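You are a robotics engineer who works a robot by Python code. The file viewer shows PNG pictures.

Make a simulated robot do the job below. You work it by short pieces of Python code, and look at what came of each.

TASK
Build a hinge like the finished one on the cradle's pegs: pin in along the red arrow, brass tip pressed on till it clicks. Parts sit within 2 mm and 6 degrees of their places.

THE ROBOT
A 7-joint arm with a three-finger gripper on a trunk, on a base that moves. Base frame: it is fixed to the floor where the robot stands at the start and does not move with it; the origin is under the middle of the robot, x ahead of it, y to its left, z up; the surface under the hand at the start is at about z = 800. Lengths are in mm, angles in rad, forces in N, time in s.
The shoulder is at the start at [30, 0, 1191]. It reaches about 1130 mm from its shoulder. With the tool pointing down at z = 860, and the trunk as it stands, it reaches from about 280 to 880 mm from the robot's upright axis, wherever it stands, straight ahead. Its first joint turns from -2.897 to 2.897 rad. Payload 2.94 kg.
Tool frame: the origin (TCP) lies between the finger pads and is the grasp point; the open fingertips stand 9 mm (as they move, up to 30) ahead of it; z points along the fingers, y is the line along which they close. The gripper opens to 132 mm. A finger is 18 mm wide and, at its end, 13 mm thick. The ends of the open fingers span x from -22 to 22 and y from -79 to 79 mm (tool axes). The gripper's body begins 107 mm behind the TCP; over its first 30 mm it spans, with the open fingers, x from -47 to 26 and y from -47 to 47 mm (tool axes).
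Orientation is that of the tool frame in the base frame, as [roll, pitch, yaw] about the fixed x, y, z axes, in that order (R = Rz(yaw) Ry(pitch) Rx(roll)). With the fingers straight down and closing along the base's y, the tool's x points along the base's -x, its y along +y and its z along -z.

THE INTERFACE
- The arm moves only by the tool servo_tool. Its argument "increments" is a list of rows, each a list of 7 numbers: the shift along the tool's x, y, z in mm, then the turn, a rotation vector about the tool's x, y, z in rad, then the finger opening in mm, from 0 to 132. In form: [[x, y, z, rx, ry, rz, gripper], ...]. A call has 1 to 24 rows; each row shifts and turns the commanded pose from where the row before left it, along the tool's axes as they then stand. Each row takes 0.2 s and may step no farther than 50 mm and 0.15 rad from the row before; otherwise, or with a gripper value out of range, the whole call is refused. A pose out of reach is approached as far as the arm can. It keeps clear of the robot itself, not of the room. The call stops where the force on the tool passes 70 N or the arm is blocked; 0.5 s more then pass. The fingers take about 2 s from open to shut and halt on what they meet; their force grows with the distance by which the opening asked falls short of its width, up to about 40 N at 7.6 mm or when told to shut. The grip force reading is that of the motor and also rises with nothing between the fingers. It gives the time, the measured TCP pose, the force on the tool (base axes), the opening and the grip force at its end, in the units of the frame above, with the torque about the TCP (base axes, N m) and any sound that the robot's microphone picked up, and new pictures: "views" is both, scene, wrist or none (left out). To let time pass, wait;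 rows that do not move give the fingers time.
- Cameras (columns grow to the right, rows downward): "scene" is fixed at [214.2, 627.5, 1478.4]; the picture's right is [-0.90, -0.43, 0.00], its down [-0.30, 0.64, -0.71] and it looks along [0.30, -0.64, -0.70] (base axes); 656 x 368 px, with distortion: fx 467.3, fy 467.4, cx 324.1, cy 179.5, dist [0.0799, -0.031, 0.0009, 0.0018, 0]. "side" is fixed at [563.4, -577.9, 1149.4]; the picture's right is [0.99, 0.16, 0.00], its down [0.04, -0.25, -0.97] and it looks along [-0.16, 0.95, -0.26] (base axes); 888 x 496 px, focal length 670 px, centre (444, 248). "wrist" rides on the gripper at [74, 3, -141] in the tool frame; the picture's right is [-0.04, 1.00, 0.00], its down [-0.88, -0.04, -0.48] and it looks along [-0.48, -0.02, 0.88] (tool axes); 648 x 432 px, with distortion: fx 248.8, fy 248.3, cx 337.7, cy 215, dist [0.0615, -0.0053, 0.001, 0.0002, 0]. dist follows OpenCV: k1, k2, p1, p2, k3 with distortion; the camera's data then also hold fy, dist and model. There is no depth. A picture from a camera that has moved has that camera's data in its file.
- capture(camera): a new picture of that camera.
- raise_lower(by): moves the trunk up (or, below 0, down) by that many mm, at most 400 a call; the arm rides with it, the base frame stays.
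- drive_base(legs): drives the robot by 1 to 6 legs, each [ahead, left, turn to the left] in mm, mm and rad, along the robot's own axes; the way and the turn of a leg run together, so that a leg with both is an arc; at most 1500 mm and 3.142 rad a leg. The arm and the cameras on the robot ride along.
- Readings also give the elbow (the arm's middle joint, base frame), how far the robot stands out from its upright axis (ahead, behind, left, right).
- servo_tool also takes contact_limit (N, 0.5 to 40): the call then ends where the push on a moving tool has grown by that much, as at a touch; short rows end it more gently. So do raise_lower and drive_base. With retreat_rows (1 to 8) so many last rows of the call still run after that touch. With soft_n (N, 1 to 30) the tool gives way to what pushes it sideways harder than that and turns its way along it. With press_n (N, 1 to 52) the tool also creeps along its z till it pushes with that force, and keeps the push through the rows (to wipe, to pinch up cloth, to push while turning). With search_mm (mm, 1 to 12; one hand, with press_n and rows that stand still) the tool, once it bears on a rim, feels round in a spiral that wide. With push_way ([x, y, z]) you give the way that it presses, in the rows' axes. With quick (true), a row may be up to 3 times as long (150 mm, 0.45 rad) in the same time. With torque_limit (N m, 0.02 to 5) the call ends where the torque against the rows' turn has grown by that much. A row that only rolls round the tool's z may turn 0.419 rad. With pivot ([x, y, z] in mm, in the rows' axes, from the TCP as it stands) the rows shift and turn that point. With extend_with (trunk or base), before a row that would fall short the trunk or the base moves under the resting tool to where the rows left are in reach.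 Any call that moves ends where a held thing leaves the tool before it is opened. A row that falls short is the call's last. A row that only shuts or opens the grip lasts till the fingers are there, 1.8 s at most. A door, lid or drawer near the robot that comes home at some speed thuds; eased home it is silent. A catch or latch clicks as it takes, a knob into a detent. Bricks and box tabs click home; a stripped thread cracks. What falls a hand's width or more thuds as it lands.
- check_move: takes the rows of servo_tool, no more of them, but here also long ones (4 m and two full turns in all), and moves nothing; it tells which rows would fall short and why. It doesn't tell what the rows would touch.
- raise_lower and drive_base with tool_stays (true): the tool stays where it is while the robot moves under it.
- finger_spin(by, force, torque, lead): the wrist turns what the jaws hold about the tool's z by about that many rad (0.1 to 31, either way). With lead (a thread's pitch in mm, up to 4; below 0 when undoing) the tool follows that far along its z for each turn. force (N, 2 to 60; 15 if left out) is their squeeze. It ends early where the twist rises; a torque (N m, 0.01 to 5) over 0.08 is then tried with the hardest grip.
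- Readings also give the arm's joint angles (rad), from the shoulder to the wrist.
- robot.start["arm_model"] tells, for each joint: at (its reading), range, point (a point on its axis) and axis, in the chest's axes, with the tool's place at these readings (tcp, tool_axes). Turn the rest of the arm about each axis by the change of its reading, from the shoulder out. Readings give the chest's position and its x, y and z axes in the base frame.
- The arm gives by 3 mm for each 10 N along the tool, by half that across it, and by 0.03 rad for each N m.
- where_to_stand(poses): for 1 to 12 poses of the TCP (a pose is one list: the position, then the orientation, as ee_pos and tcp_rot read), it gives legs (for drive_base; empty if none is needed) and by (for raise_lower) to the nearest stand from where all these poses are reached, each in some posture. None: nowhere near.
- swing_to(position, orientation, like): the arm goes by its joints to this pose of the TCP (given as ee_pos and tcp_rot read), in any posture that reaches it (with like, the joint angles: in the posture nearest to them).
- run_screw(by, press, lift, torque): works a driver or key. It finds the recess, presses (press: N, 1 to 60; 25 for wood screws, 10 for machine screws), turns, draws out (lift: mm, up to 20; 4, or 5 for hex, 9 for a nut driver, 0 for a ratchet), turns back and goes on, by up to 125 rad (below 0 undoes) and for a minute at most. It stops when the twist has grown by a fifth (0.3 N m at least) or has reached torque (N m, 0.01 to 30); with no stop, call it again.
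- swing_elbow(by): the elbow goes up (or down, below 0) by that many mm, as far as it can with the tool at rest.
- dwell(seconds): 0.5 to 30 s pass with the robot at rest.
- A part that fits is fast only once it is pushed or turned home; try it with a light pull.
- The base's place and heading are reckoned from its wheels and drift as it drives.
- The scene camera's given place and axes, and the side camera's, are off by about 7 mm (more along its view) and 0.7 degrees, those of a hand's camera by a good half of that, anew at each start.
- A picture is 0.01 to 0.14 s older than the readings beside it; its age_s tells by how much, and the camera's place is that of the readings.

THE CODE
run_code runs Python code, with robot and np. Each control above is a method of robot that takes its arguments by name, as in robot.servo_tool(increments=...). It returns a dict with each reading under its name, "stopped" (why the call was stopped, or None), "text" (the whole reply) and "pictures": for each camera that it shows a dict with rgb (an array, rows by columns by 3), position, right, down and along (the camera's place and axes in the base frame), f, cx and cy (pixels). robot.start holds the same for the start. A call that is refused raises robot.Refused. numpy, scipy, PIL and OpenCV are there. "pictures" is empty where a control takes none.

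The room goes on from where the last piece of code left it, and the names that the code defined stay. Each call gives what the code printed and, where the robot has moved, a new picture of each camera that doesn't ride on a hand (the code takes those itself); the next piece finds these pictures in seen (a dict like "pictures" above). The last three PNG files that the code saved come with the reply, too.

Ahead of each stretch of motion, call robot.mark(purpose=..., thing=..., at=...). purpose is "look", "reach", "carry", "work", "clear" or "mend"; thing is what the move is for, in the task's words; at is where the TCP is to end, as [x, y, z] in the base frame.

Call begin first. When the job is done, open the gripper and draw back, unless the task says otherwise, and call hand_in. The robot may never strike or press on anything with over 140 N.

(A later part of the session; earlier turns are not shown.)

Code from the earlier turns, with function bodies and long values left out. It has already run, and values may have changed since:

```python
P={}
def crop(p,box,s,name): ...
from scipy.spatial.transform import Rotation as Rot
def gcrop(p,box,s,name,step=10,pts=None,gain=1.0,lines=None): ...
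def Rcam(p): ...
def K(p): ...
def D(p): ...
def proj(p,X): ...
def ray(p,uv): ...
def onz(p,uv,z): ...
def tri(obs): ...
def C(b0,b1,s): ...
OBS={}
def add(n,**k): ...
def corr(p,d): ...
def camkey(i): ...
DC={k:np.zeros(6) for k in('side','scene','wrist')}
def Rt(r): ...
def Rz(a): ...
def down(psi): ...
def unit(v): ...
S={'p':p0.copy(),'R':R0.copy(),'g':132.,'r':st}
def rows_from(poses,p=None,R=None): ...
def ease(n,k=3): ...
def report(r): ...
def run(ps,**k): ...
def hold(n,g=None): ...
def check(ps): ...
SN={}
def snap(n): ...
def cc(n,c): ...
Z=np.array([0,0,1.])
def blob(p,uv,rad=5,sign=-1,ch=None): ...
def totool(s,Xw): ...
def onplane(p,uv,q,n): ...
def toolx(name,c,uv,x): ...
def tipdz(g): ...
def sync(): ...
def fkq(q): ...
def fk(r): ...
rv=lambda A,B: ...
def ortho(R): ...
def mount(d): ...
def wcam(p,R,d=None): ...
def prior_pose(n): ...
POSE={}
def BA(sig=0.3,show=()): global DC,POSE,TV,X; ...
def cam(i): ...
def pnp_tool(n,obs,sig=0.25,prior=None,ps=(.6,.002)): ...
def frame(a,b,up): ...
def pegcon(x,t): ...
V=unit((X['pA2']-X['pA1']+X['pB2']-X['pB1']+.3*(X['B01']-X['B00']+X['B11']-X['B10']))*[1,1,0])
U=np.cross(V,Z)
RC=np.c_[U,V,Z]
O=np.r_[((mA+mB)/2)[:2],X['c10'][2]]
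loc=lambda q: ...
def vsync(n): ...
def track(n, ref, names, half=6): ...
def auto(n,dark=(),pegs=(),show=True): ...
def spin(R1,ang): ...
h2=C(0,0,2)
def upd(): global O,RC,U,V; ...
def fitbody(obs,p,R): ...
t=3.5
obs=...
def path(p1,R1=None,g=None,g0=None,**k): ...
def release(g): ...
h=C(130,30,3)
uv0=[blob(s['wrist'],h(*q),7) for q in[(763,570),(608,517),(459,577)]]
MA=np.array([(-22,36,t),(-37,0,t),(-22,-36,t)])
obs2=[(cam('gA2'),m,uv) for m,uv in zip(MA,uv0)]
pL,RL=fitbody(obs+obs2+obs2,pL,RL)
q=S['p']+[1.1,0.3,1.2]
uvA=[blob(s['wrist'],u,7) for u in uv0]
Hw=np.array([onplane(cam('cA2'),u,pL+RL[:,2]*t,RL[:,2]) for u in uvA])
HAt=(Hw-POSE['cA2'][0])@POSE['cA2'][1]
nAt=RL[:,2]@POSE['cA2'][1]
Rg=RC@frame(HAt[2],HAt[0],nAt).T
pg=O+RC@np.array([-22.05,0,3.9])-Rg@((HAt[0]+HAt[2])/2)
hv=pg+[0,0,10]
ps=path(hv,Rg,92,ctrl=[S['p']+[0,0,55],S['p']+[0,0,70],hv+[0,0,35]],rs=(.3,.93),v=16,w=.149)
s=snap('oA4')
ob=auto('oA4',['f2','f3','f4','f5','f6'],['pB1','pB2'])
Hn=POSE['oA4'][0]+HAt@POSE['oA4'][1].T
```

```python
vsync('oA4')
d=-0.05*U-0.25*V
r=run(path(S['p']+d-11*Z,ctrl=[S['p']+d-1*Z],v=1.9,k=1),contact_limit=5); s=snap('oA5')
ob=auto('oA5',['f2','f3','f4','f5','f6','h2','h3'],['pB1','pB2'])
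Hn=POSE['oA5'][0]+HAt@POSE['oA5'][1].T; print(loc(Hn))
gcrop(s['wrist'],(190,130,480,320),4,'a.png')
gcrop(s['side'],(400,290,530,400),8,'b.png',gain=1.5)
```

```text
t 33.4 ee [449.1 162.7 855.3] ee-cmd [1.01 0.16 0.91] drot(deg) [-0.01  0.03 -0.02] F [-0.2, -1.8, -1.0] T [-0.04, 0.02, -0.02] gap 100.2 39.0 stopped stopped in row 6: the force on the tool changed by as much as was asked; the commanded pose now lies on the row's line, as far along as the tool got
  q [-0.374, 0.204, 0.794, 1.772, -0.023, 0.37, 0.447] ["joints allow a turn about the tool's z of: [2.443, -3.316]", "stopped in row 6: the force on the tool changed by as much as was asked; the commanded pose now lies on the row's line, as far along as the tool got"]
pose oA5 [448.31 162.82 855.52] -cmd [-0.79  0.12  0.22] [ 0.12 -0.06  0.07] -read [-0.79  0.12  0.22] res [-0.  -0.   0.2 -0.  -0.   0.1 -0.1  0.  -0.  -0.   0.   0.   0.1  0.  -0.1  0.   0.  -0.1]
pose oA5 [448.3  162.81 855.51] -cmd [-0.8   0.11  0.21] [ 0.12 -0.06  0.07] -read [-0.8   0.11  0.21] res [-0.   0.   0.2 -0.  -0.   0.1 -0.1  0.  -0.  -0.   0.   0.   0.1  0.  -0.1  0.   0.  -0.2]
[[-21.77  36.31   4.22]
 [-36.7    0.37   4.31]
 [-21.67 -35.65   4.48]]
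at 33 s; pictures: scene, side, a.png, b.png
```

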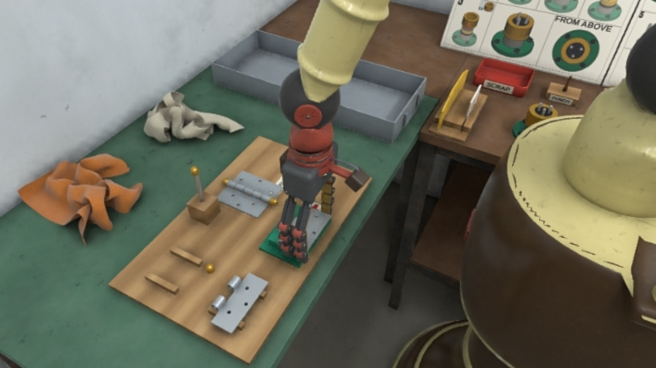

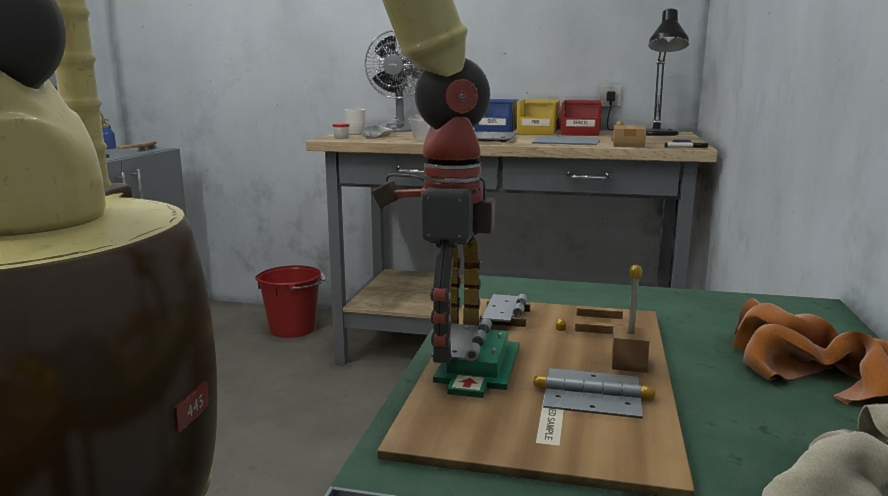

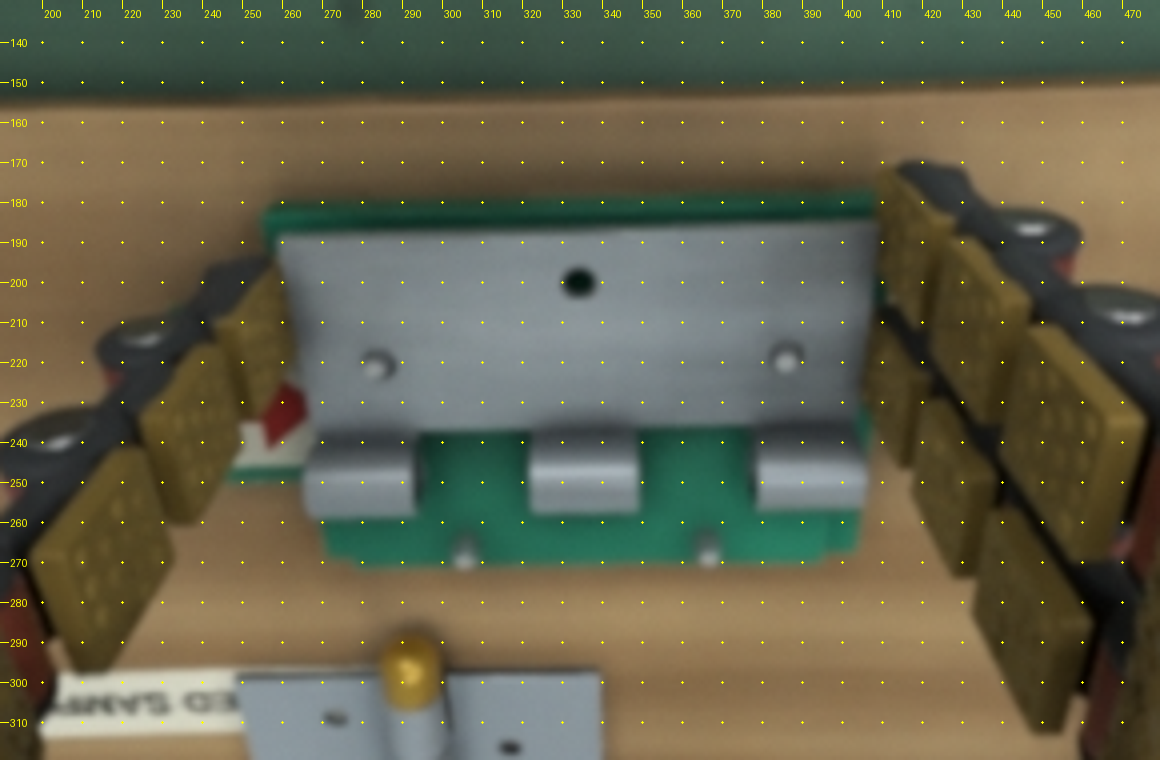

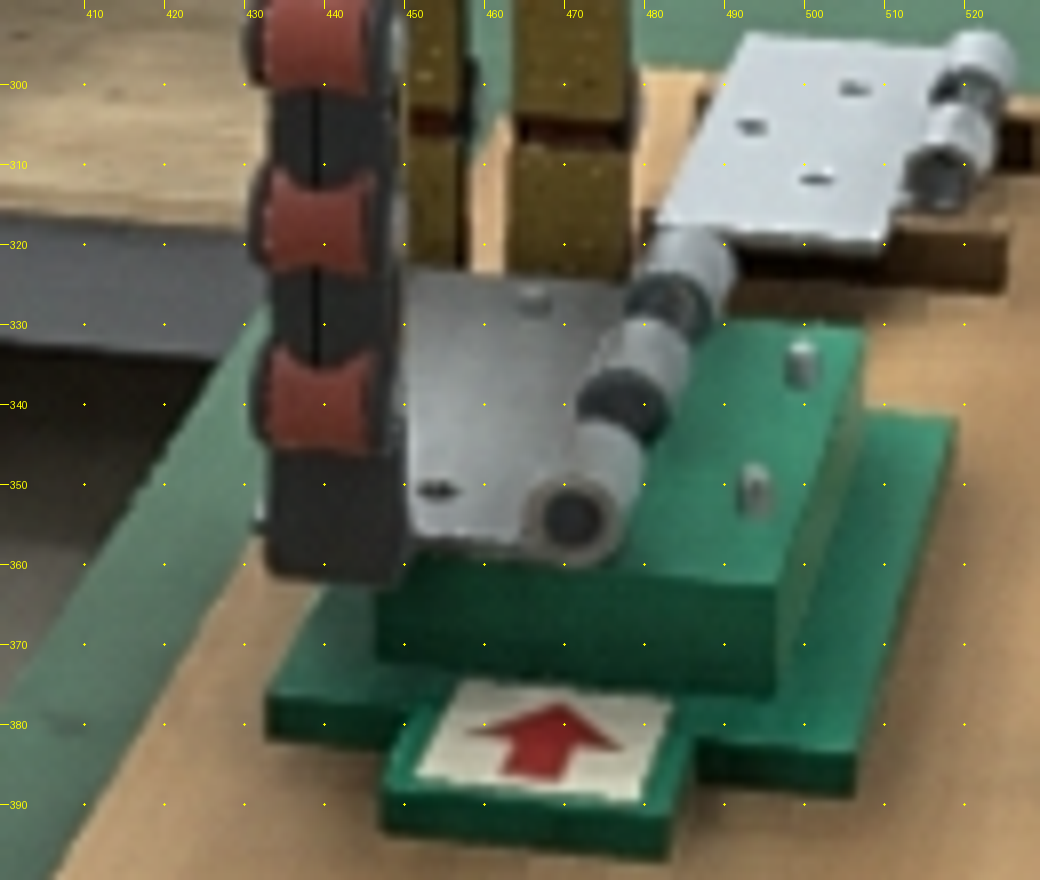

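```python
vsync('oA5')
up=S['p']+[0,0,28]
robot.mark(purpose='clear',thing='three-knuckle hinge leaf',at=up.tolist())
release(111); snap('rA')
r=run(path(up,g=111,v=14,k=2)); s=snap('uA'); assert r['finger_gap']>107
vB=unit((X['h3']-X['h1']+X['l01']-X['l00'])*[1,1,0]); uB=np.cross(vB,Z); yB=np.degrees(np.arctan2(uB[1],uB[0]))
gB=np.r_[((X['h1']+X['h3'])/2-8.5*uB)[:2],840]; print(yB,gB)
ob=auto('uA',['f2','f3','f4','f5','f6'],['pB1','pB2']); vsync('uA')
robot.mark(purpose='reach',thing='two-knuckle hinge leaf',at=gB.tolist())
hv=gB+[0,0,22]
ps=path(hv,g=111,Rf=spin(down(yB+180),180),ctrl=[S['p']+[0,10,25],hv+[0,0,60]],w=.149); print(len(ps))
r=run(ps); s=snap('hB2')
ob=auto('hB2',['h1','h2','h3'])
gcrop(s['wrist'],(0,0,648,432),2,'a.png',step=50,pts=proj(cam('hB2'),np.array(list(X.values()))))
gcrop(s['side'],(400,290,530,400),9,'b.png',gain=1.5)
```

```text
t 34.1 ee [450.2 162.6 854.5] ee-cmd [ 1.9  -0.21 -1.01] drot(deg) [-0.12  0.06 -0.07] F [-0.1, 0.4, 0.6] T [0.04, 0.02, 0.02] gap 111.2 0.0 stopped None
  q [-0.375, 0.206, 0.794, 1.77, -0.023, 0.37, 0.447] ['mean force: [-0.11, -1.33, -0.01]', "joints allow a turn about the tool's z of: [2.443, -3.316]"]
t 35.0 ee [447.9 164.7 884.6] ee-cmd [-0.4   1.89  1.09] drot(deg) [-0.12  0.06 -0.07] F [-0.6, 0.0, 0.2] T [-0.03, -0.01, -0.01] gap 111.2 0.1 stopped None
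  q [-0.377, 0.155, 0.766, 1.796, -0.021, 0.422, 0.447] ["joints allow a turn about the tool's z of: [2.443, -3.316]"]
-3.5429857760821157 [490.6  325.11 840.  ]
pose uA [447.86 164.29 883.95] -cmd [-0.44  1.48  0.44] [-0.1   0.04  0.  ] -read [-0.04 -0.41 -0.65] res [-0.  -0.1  0.2 -0.1  0.   0.1 -0.1  0.1 -0.  -0.  -0.1  0.1  0.1 -0.1]
pose uA [447.86 164.29 883.95] -cmd [-0.44  1.48  0.44] [-0.1   0.04  0.  ] -read [-0.04 -0.41 -0.65] res [-0.  -0.1  0.2 -0.1  0.   0.1 -0.1  0.1 -0.  -0.  -0.1  0.1  0.1 -0.1]
24
t 40.3 ee [491.7 323.7 862.2] ee-cmd [ 1.1  -1.41  0.2 ] drot(deg) [ 0.27  0.04 -0.18] F [-0.6, 0.4, -0.7] T [-0.02, 0.0, -0.02] gap 111.2 0.1 stopped None
  q [-0.607, 0.41, 0.672, 1.51, 0.01, 0.543, -2.478] ["joints allow a turn about the tool's z of: [5.411, -0.524]"]
pose hB2 [492.24 323.73 861.26] -cmd [ 1.64 -1.39 -0.74] [ 0.3   0.04 -0.13] -read [ 0.54  0.03 -0.94] res [ 0.   0.   0.  -0.1 -0.   0. ]
pose hB2 [492.24 323.73 861.26] -cmd [ 1.64 -1.39 -0.74] [ 0.3   0.04 -0.13] -read [ 0.54  0.03 -0.94] res [ 0.   0.   0.  -0.1 -0.   0. ]
at 40 s; pictures: scene, side, a.png, b.png
```

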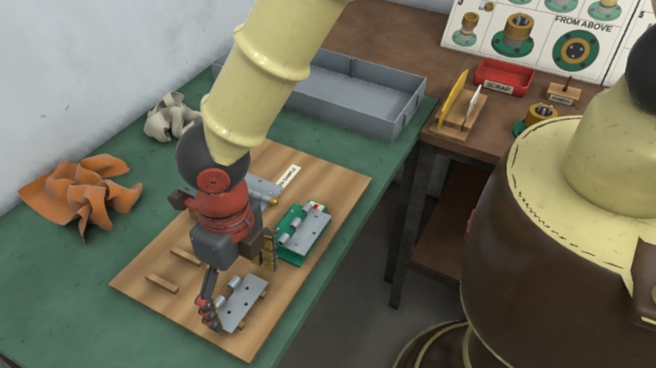

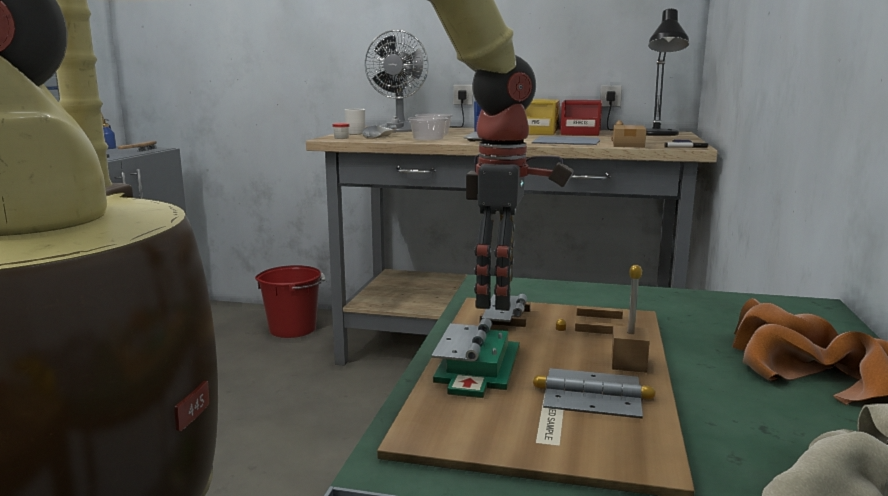

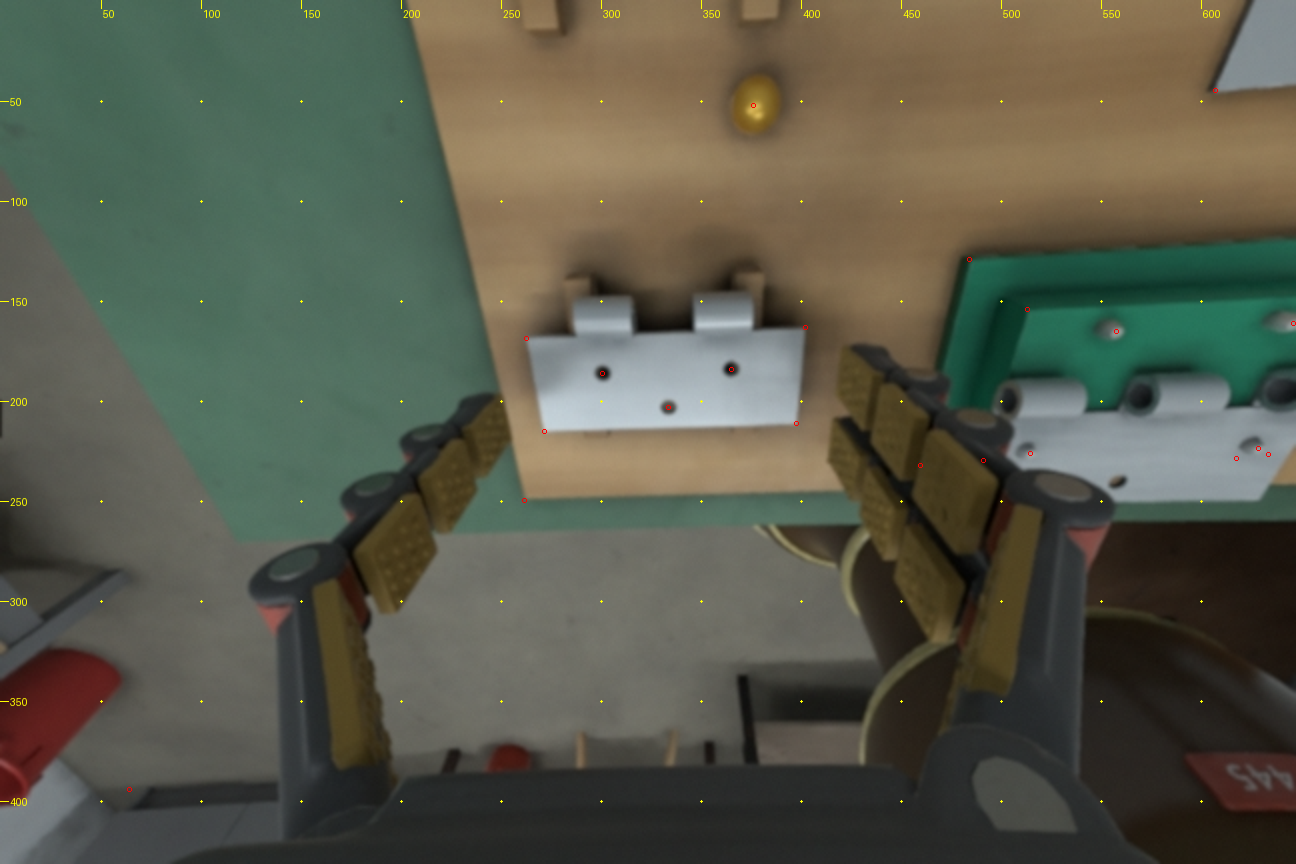

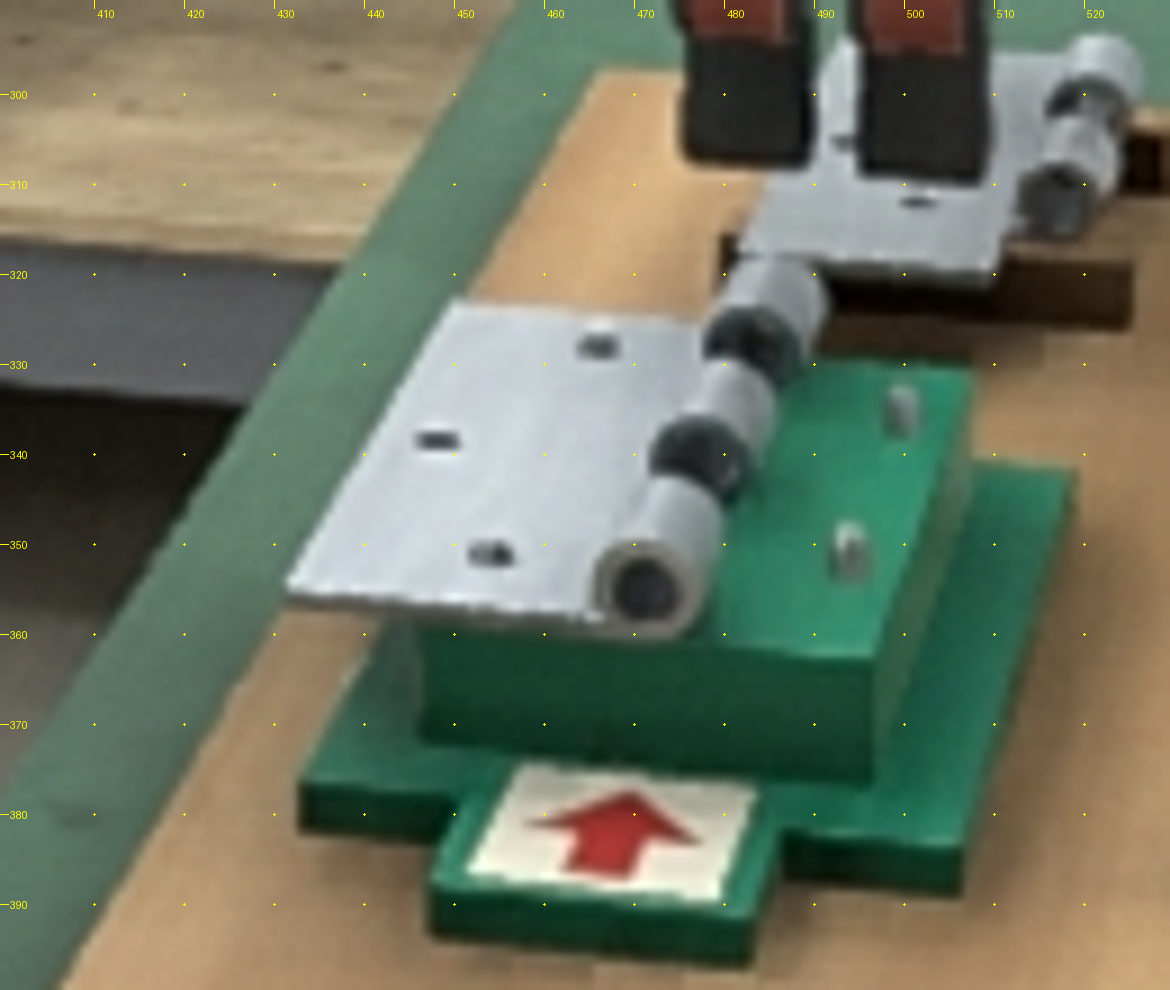

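```python
vsync('hB2')
ps=path(gB,down(yB+180),108,ctrl=[gB+[0,0,14]],v=8,k=2)
r=run(ps+[(gB,down(yB+180),104),(gB,down(yB+180),92)]); s=snap('cB')
w=s['wrist']
uvB=[blob(w,proj(cam('cB'),X[n])[0],7) for n in('h1','h2','h3')]
gcrop(w,(0,0,648,432),2,'a.png',step=50,pts=proj(cam('cB'),np.array(list(X.values()))))
gcrop(w,(460,20,648,200),6,'b.png')
print([ (blob(s[c],OBS[n][c],3.5)[0]-blob(P[c],OBS[n][c],3.5)[0],blob(s[c],OBS[n][c],3.5)[1]-blob(P[c],OBS[n][c],3.5)[1]) for n in('h1','h2','h3') for c in('scene',)])
```

```text
t 42.8 ee [490.8 324.2 839.6] ee-cmd [ 0.2  -0.91 -0.4 ] drot(deg) [-0.45 -0.26  0.1 ] F [0.7, -0.7, 0.5] T [-0.06, 0.06, 0.01] gap 99.6 39.3 stopped None
  q [-0.618, 0.447, 0.684, 1.491, -0.014, 0.517, -2.45] ['mean force: [0.1, 0.0, 0.36]', "joints allow a turn about the tool's z of: [5.411, -0.524]"]
[(np.float64(-0.1942018720025942), np.float64(0.08289144845230112)), (np.float64(-0.1973100346039871), np.float64(0.12877381868139537)), (np.float64(-0.2212603908773758), np.float64(0.05475547145380233))]
at 43 s; pictures: scene, side, a.png, b.png
```

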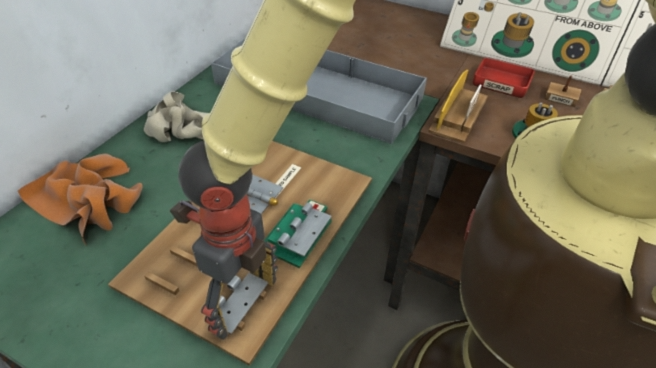

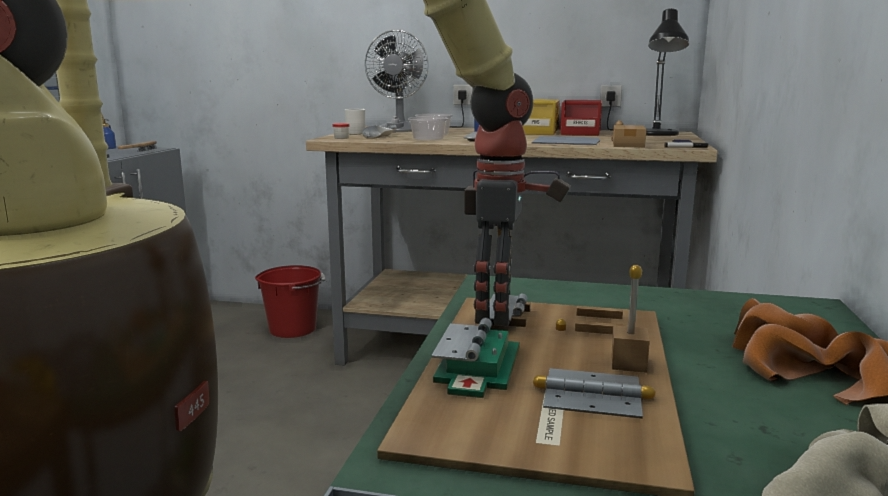

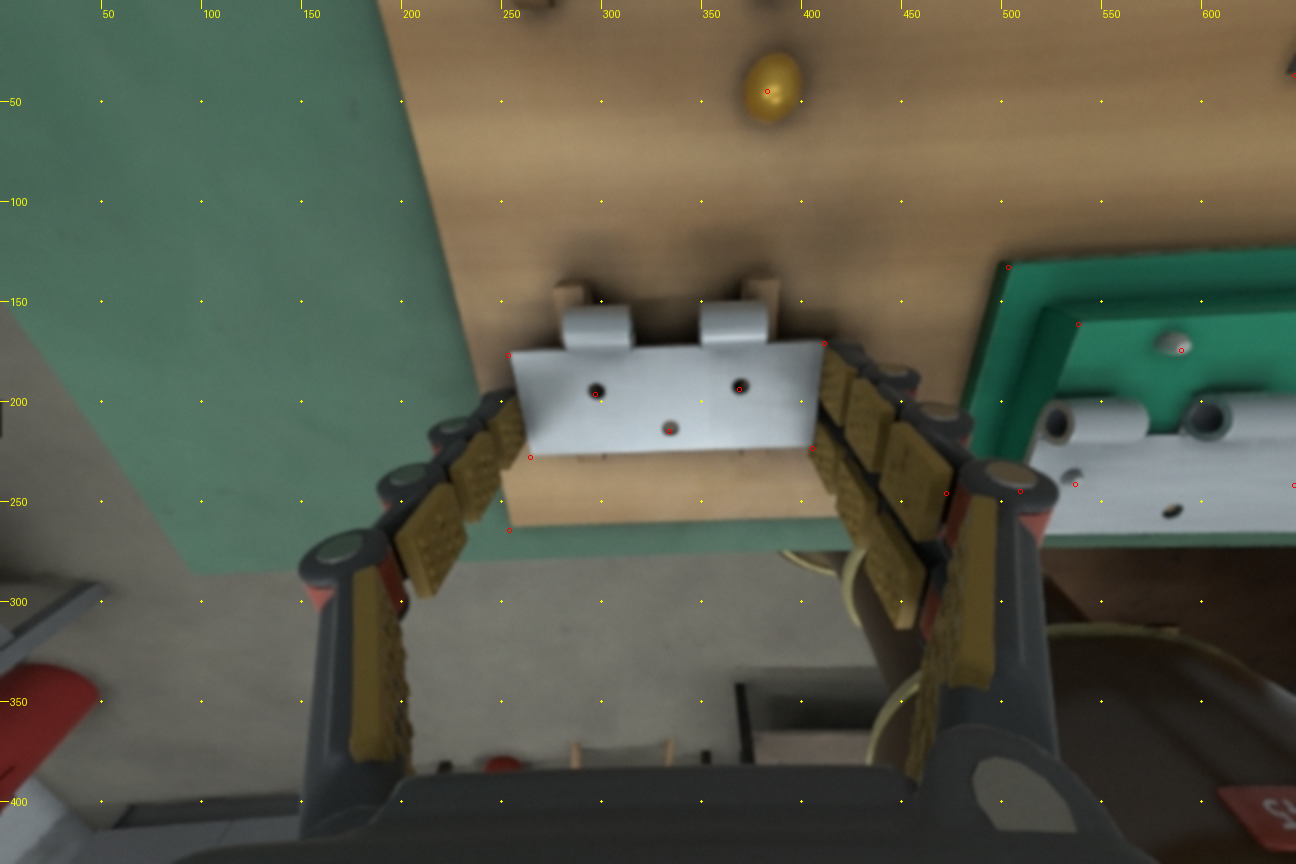

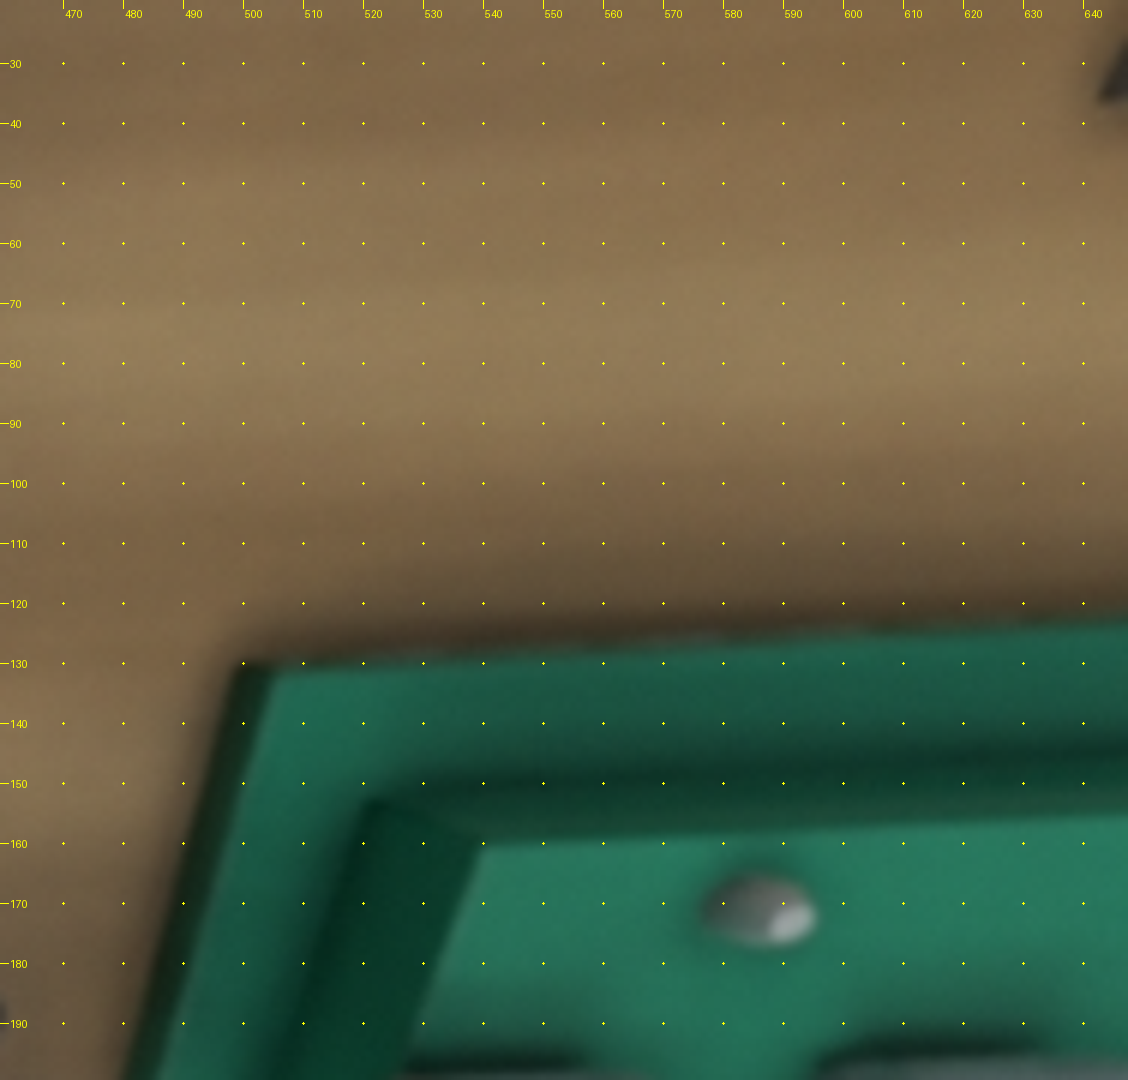

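```python
h=C(460,20,6)
pnp_tool('cB',[('pB2',h(791,923)),('c11',h(484,848)),('b11',h(278,673)),('B01',h2(511,527))]+[(X[n]+[.33,.2,0],u) for n,u in zip(('h1','h2','h3'),uvB)])
Hw=np.array([onz(cam('cB'),u,X['h1'][2]) for u in uvB]); HBt=(Hw-POSE['cB'][0])@POSE['cB'][1]; nBt=Z@POSE['cB'][1]
print(HBt,np.linalg.norm(HBt[0]-HBt[2]),np.degrees(nBt))
vsync('cB')
Rg=RC@frame(HBt[2],HBt[0],nBt).T
pg=O+RC@np.array([22.05,0.1,3.9])-Rg@((HBt[0]+HBt[2])/2); print(pg,rv(Rg,down(-3.4)))
assert np.linalg.norm(rv(Rg,down(-3.4)))<2
robot.mark(purpose='carry',thing='two-knuckle hinge leaf',at=pg.tolist())
hv=pg+[0,0,19]
lift=path(S['p']+[0,0,12],g=92,v=8,k=2,nmin=1)
R_0=S['R'].copy(); f=spin(Rg,-180)
ps=path(hv,g=92,Rf=f,ctrl=[S['p']+[0,0,85],hv+[0,0,40]],w=.1499,rs=(.03,1),k=2); print(len(ps))
for p,R,g in ps[:8]: print(p,rv(R,R_0))
r=run(ps); s=snap('oB')
ob=auto('oB',['f2','f3','f4','f5','f6'])
print([np.array(blob(s['wrist'],uv,7))-uv for uv in uvB])
Hn=POSE['oB'][0]+HBt@POSE['oB'][1].T; print(loc(Hn))
gcrop(s['wrist'],(190,60,480,350),4,'a.png',step=50,pts=proj(cam('oB'),np.array(list(X.values()))))
gcrop(s['side'],(420,290,550,400),9,'b.png',gain=1.5,pts=proj(cam('side'),Hn))
```

```text
pose cB [490.15 325.46 839.37] -cmd [-0.44  0.35 -0.63] [-0.37  0.02  0.12] -read [-0.65  1.26 -0.23] res [ 0.4  0.1 -0.1 -0.2 -0.6  0.4  0.1  0.5  0.2 -0.2 -0.  -0.2 -0.1 -0.2]
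[[  9.14  23.87  14.62]
 [ -5.8    0.01  14.46]
 [  9.17 -23.89  14.31]] 47.762603959655614 [ -0.     0.37 -57.29]
[512.33 158.63 853.41] [ 0.37 -0.02  0.04]
23
[490.18 325.27 844.21] [0. 0. 0.]
[490.39 323.7  853.75] [ 0.    0.   -7.08]
[490.82 320.42 862.83] [  0.     0.   -15.51]
[491.48 315.47 871.11] [  0.     0.   -23.95]
[492.33 309.11 878.35] [  0.     0.   -32.38]
[493.31 301.67 884.46] [  0.     0.   -40.81]
[494.4  293.49 889.51] [  0.     0.   -49.24]
[495.56 284.79 893.59] [  0.     0.   -57.67]
t 48.0 ee [511.5 158.1 873.2] ee-cmd [-0.83 -0.53  0.79] drot(deg) [-0.15  0.13  0.06] F [-0.1, 0.1, -1.5] T [0.0, -0.02, 0.02] gap 99.6 39.5 stopped None
  q [-0.312, 0.284, 0.716, 1.66, 0.014, 0.475, 0.356] ["joints allow a turn about the tool's z of: [2.618, -3.316]"]
pose oB [511.69 158.45 872.73] -cmd [-0.64 -0.18  0.31] [-0.1   0.12  0.14] -read [ 0.19  0.35 -0.47] res [ 0.  -0.   0.1 -0.   0.   0.1 -0.  -0.  -0.1  0. ]
pose oB [511.69 158.45 872.73] -cmd [-0.64 -0.18  0.31] [-0.1   0.12  0.14] -read [ 0.19  0.35 -0.47] res [ 0.  -0.   0.1 -0.   0.   0.1 -0.  -0.  -0.1  0. ]
[array([ 0.16, -0.21]), array([ 0.06, -0.27]), array([ 0.  , -0.14])]
[[ 21.33  23.72  23.19]
 [ 36.35  -0.09  23.2 ]
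 [ 21.45 -24.05  23.28]]
at 48 s; pictures: scene, side, a.png, b.png
```

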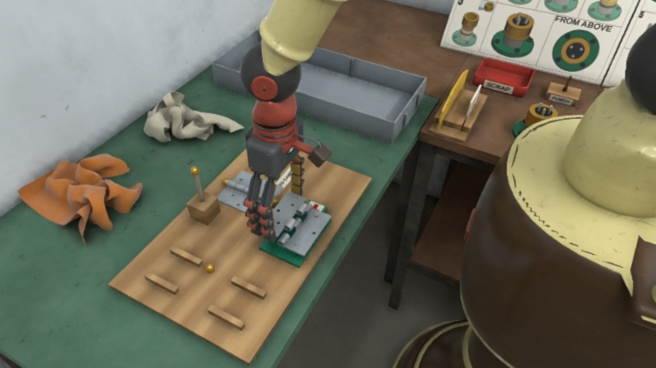

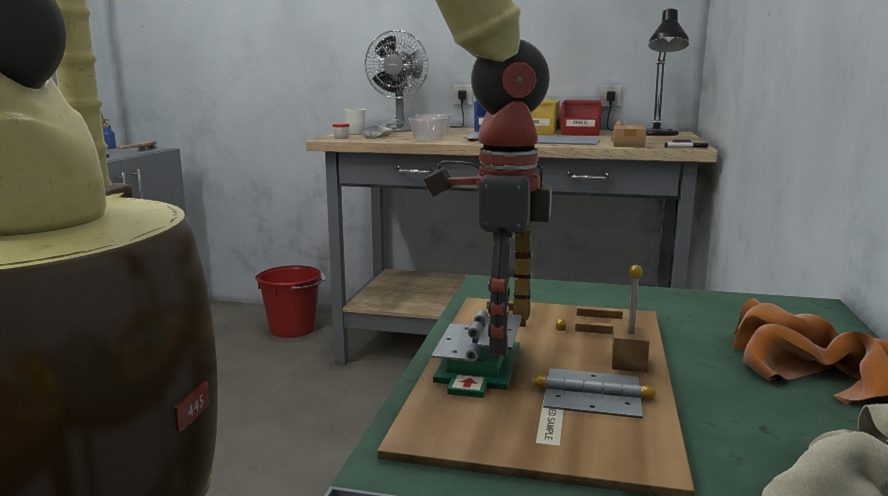

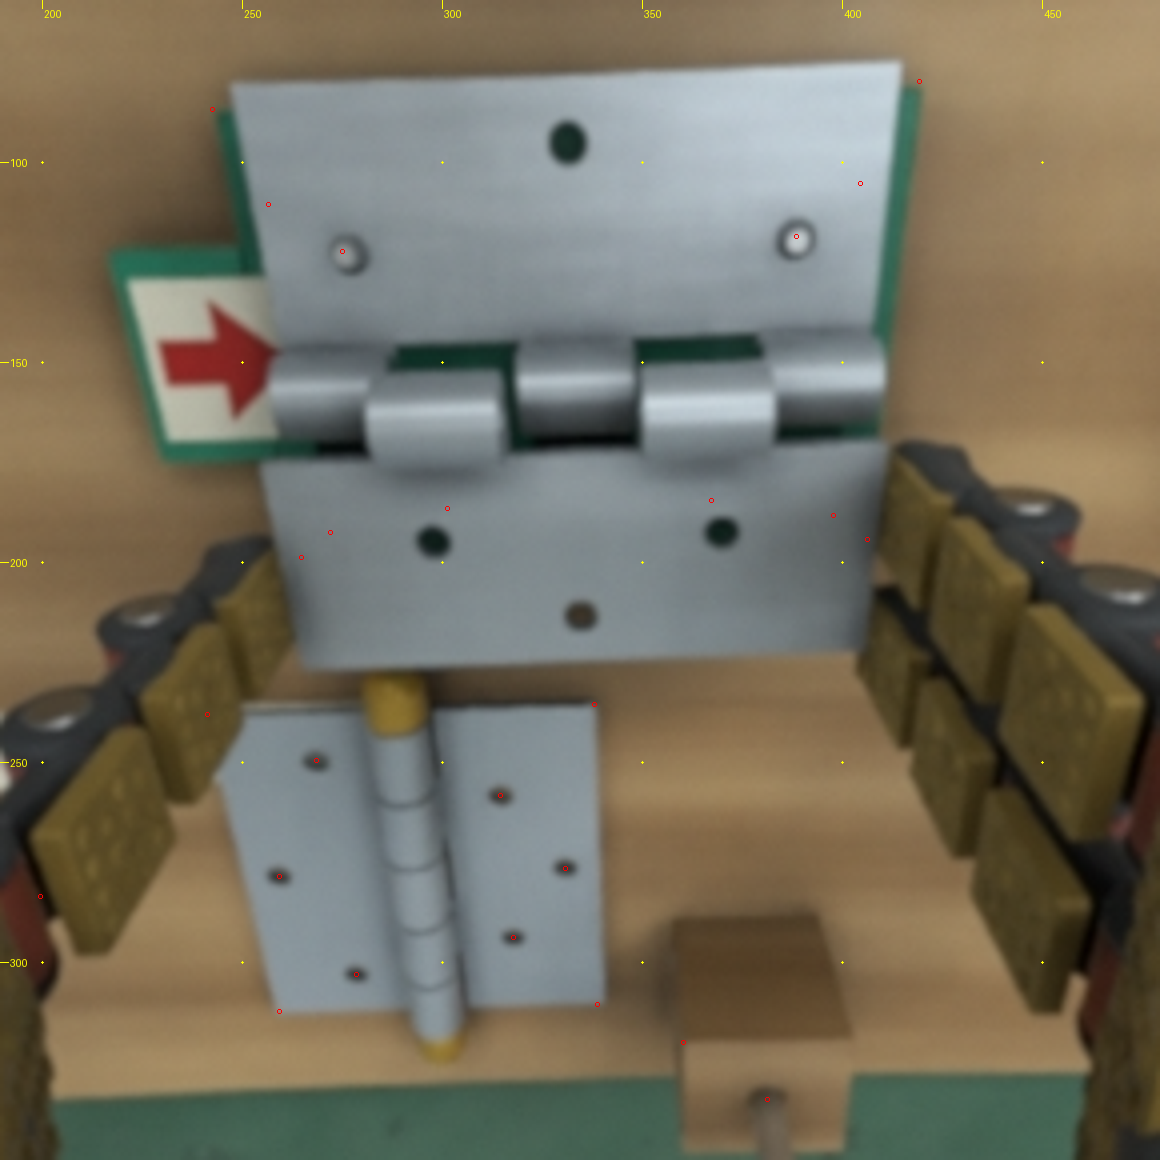

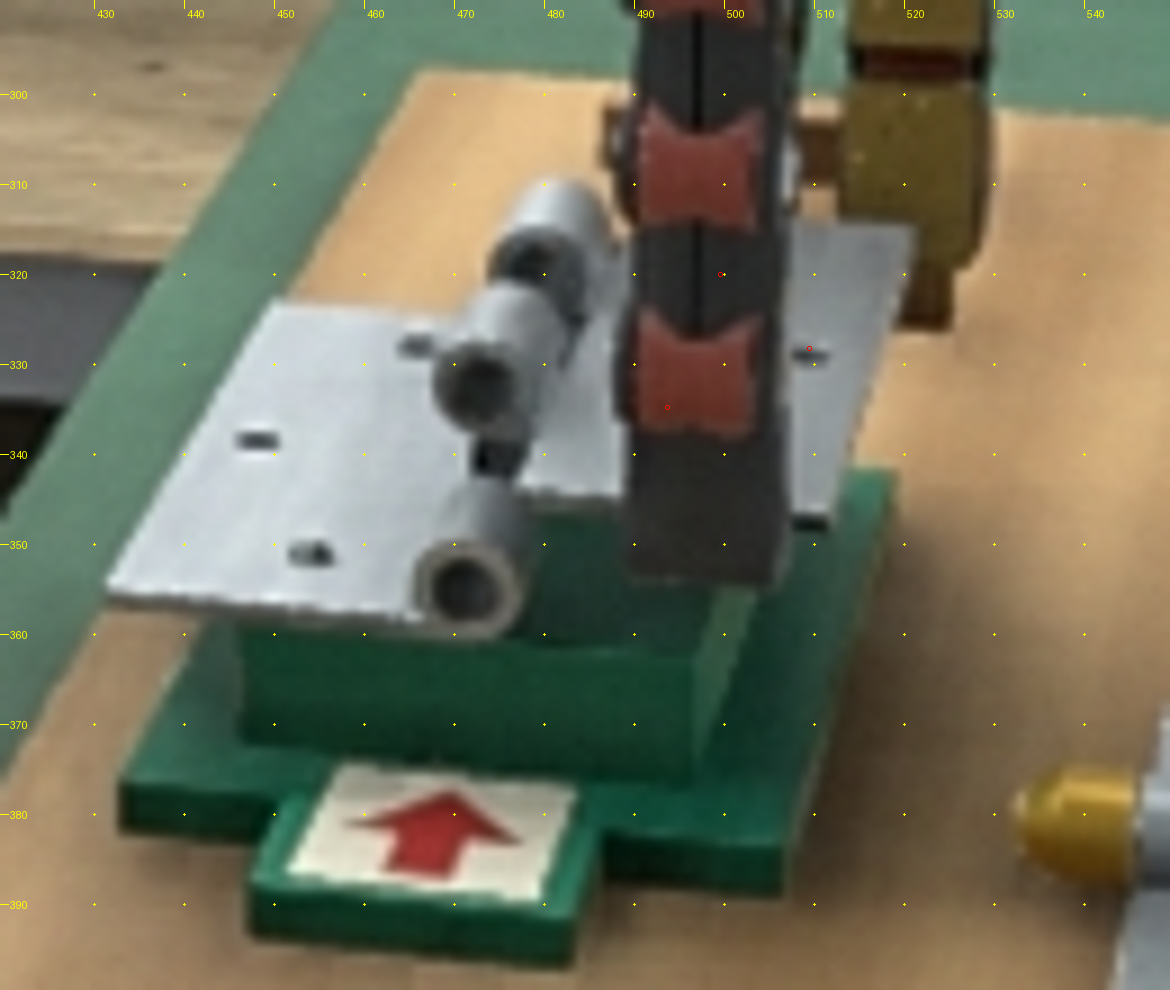

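```python
h=C(190,60,4); w=s['wrist']
pa=[('pA1',blob(w,h(345,252),3.2,1,[1,0,0])),('pA2',blob(w,h(797,239),3.2,1,[1,0,0]))]; print(pa,h(345,252),h(797,239))
pnp_tool('oB',ob+pa)
X['aM']=onz(cam('oB'),blob(w,h(568,143),8),O[2]+3.9); print('A mid hole',loc(X['aM']),'corners',loc(onz(cam('oB'),h(230,83),O[2]+3.9)),loc(onz(cam('oB'),h(903,61),O[2]+3.9)))
mp=mount(DC['wrist'])[0]; tc=wcam(np.zeros(3),np.eye(3))
uvB2=[blob(w,uv,7) for uv in uvB]
for dz in(0,.4,.8):
    H=np.array([onplane(tc,u,HBt[1]+[0,0,dz],nBt) for u in uvB2]); Hn=POSE['oB'][0]+H@POSE['oB'][1].T
    print(dz,np.linalg.norm(H[0]-H[2]),loc(Hn).ravel(),proj(cam('side'),Hn[1]),C(420,290,9)(809,356))
gcrop(w,(245,130,425,185),8,'a.png')
```

```text
[('pA1', (np.float64(275.8971808742668), np.float64(123.38460818989554))), ('pA2', (np.float64(388.8422579344121), np.float64(119.7831520773733)))] (275.75, 122.5) (388.75, 119.25)
pose oB [511.   158.34 873.15] -cmd [-1.33 -0.29  0.74] [-0.08  0.07  0.24] -read [-0.5   0.24 -0.05] res [ 0.2 -0.   0.2 -0.1  0.   0.2  0.   0.1 -0.1  0.1 -0.1 -0.2 -0.1  0. ]
A mid hole [-36.91   0.21   3.9 ] corners [-45.9  -49.87   3.9 ] [-45.86  50.21   3.9 ]
0 47.85256303585427 [ 20.48  23.66  23.61  35.47  -0.18  23.63  20.72 -24.2   23.69] [[508.69 327.82]] (509.3888888888889, 329.05555555555554)
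0.4 47.97828881273878 [ 20.65  23.71  23.21  35.68  -0.19  23.23  20.9  -24.27  23.29] [[508.86 328.15]] (509.3888888888889, 329.05555555555554)
0.8 48.104014589623304 [ 20.82  23.76  22.81  35.9   -0.2   22.83  21.07 -24.34  22.89] [[509.03 328.49]] (509.3888888888889, 329.05555555555554)
at 48 s; pictures: a.png
```

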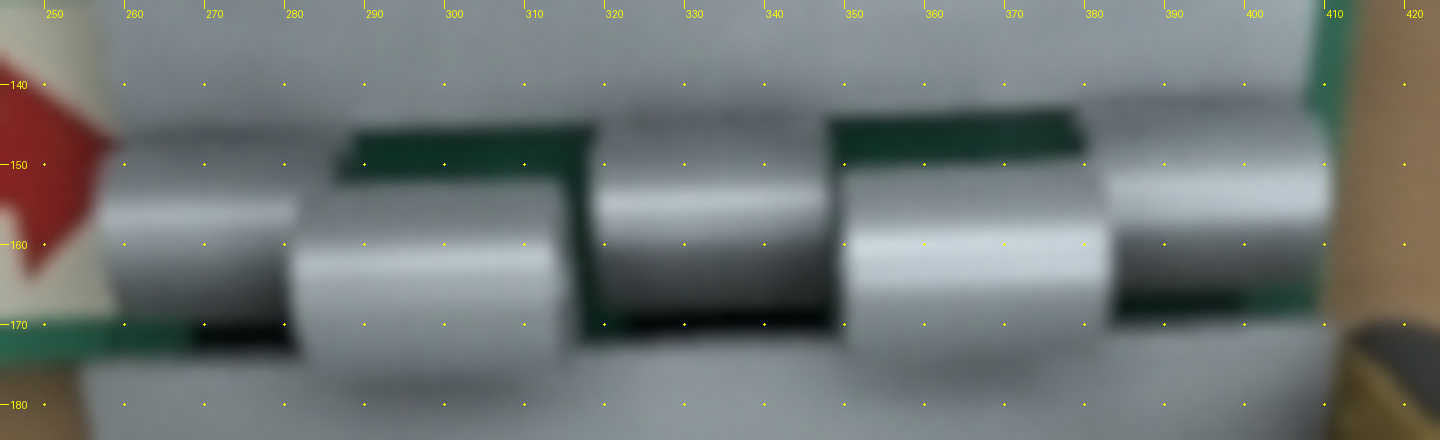

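```python
HBt=np.array([onplane(tc,u,HBt[1]+[0,0,.55],nBt) for u in uvB2])
vsync('oB'); d=1.0*U+0.4*V
r=run(path(S['p']+d-10*Z,Rz(-.2)@S['R'],92,ctrl=[S['p']+d-.5*Z,S['p']+d-1*Z],rs=(0,.3),v=2,k=1),contact_limit=4); s=snap('oB2')
def poseB(n):
    w=SN[n]['wrist']; ob=auto(n,['f2','f3','f4','f5','f6'])
    ob+=[('aM',blob(w,proj(cam(n),X['aM'])[0],8))]; pnp_tool(n,ob)
    ob+=[(k,blob(w,proj(cam(n),X[k])[0],3.2,1,[1,0,0])) for k in('pA1','pA2')]; pnp_tool(n,ob)
    Hn=POSE[n][0]+HBt@POSE[n][1].T; print(loc(Hn)); return Hn
Hn=poseB('oB2')
gcrop(s['wrist'],(230,60,440,240),6,'a.png')
gcrop(s['side'],(420,290,550,400),9,'b.png',gain=1.5,pts=proj(cam('side'),Hn))
```

```text
t 49.5 ee [514.5 159.  862.3] ee-cmd [ 2.47  0.32 -0.85] drot(deg) [-0.13  0.01 -0.44] F [-1.0, 0.9, -2.2] T [0.0, -0.01, 0.02] gap 99.6 38.5 stopped None
  q [-0.312, 0.305, 0.721, 1.646, 0.012, 0.464, 0.367] ["joints allow a turn about the tool's z of: [2.618, -3.316]"]
pose oB2 [514.03 159.45 862.83] -cmd [ 2.    0.76 -0.32] [-0.1   0.05 -0.39] -read [-0.47  0.45  0.53] res [-0.2 -0.1  0.2 -0.   0.1 -0.  -0.  -0.  -0.   0. ]
pose oB2 [514.03 159.45 862.83] -cmd [ 2.    0.76 -0.32] [-0.1   0.05 -0.39] -read [-0.47  0.45  0.53] res [-0.2 -0.1  0.2 -0.   0.1 -0.  -0.  -0.  -0.   0. ]
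pose oB2 [512.91 159.57 863.69] -cmd [0.89 0.89 0.54] [-0.08  0.   -0.31] -read [-1.59  0.57  1.39] res [ 0.  -0.   0.3 -0.1 -0.   0.1 -0.   0.2 -0.1  0.  -0.  -0.2]
pose oB2 [512.82 159.57 864.  ] -cmd [0.79 0.89 0.85] [-0.06  0.06 -0.31] -read [-1.68  0.57  1.7 ] res [ 0.1 -0.   0.3 -0.1 -0.   0.1 -0.   0.2 -0.1  0.  -0.  -0.  -0.2 -0.1  0.2  0. ]
[[ 22.65  25.13  13.9 ]
 [ 37.49   1.07  13.93]
 [ 22.47 -22.9   14.02]]
at 50 s; pictures: scene, side, a.png, b.png
```

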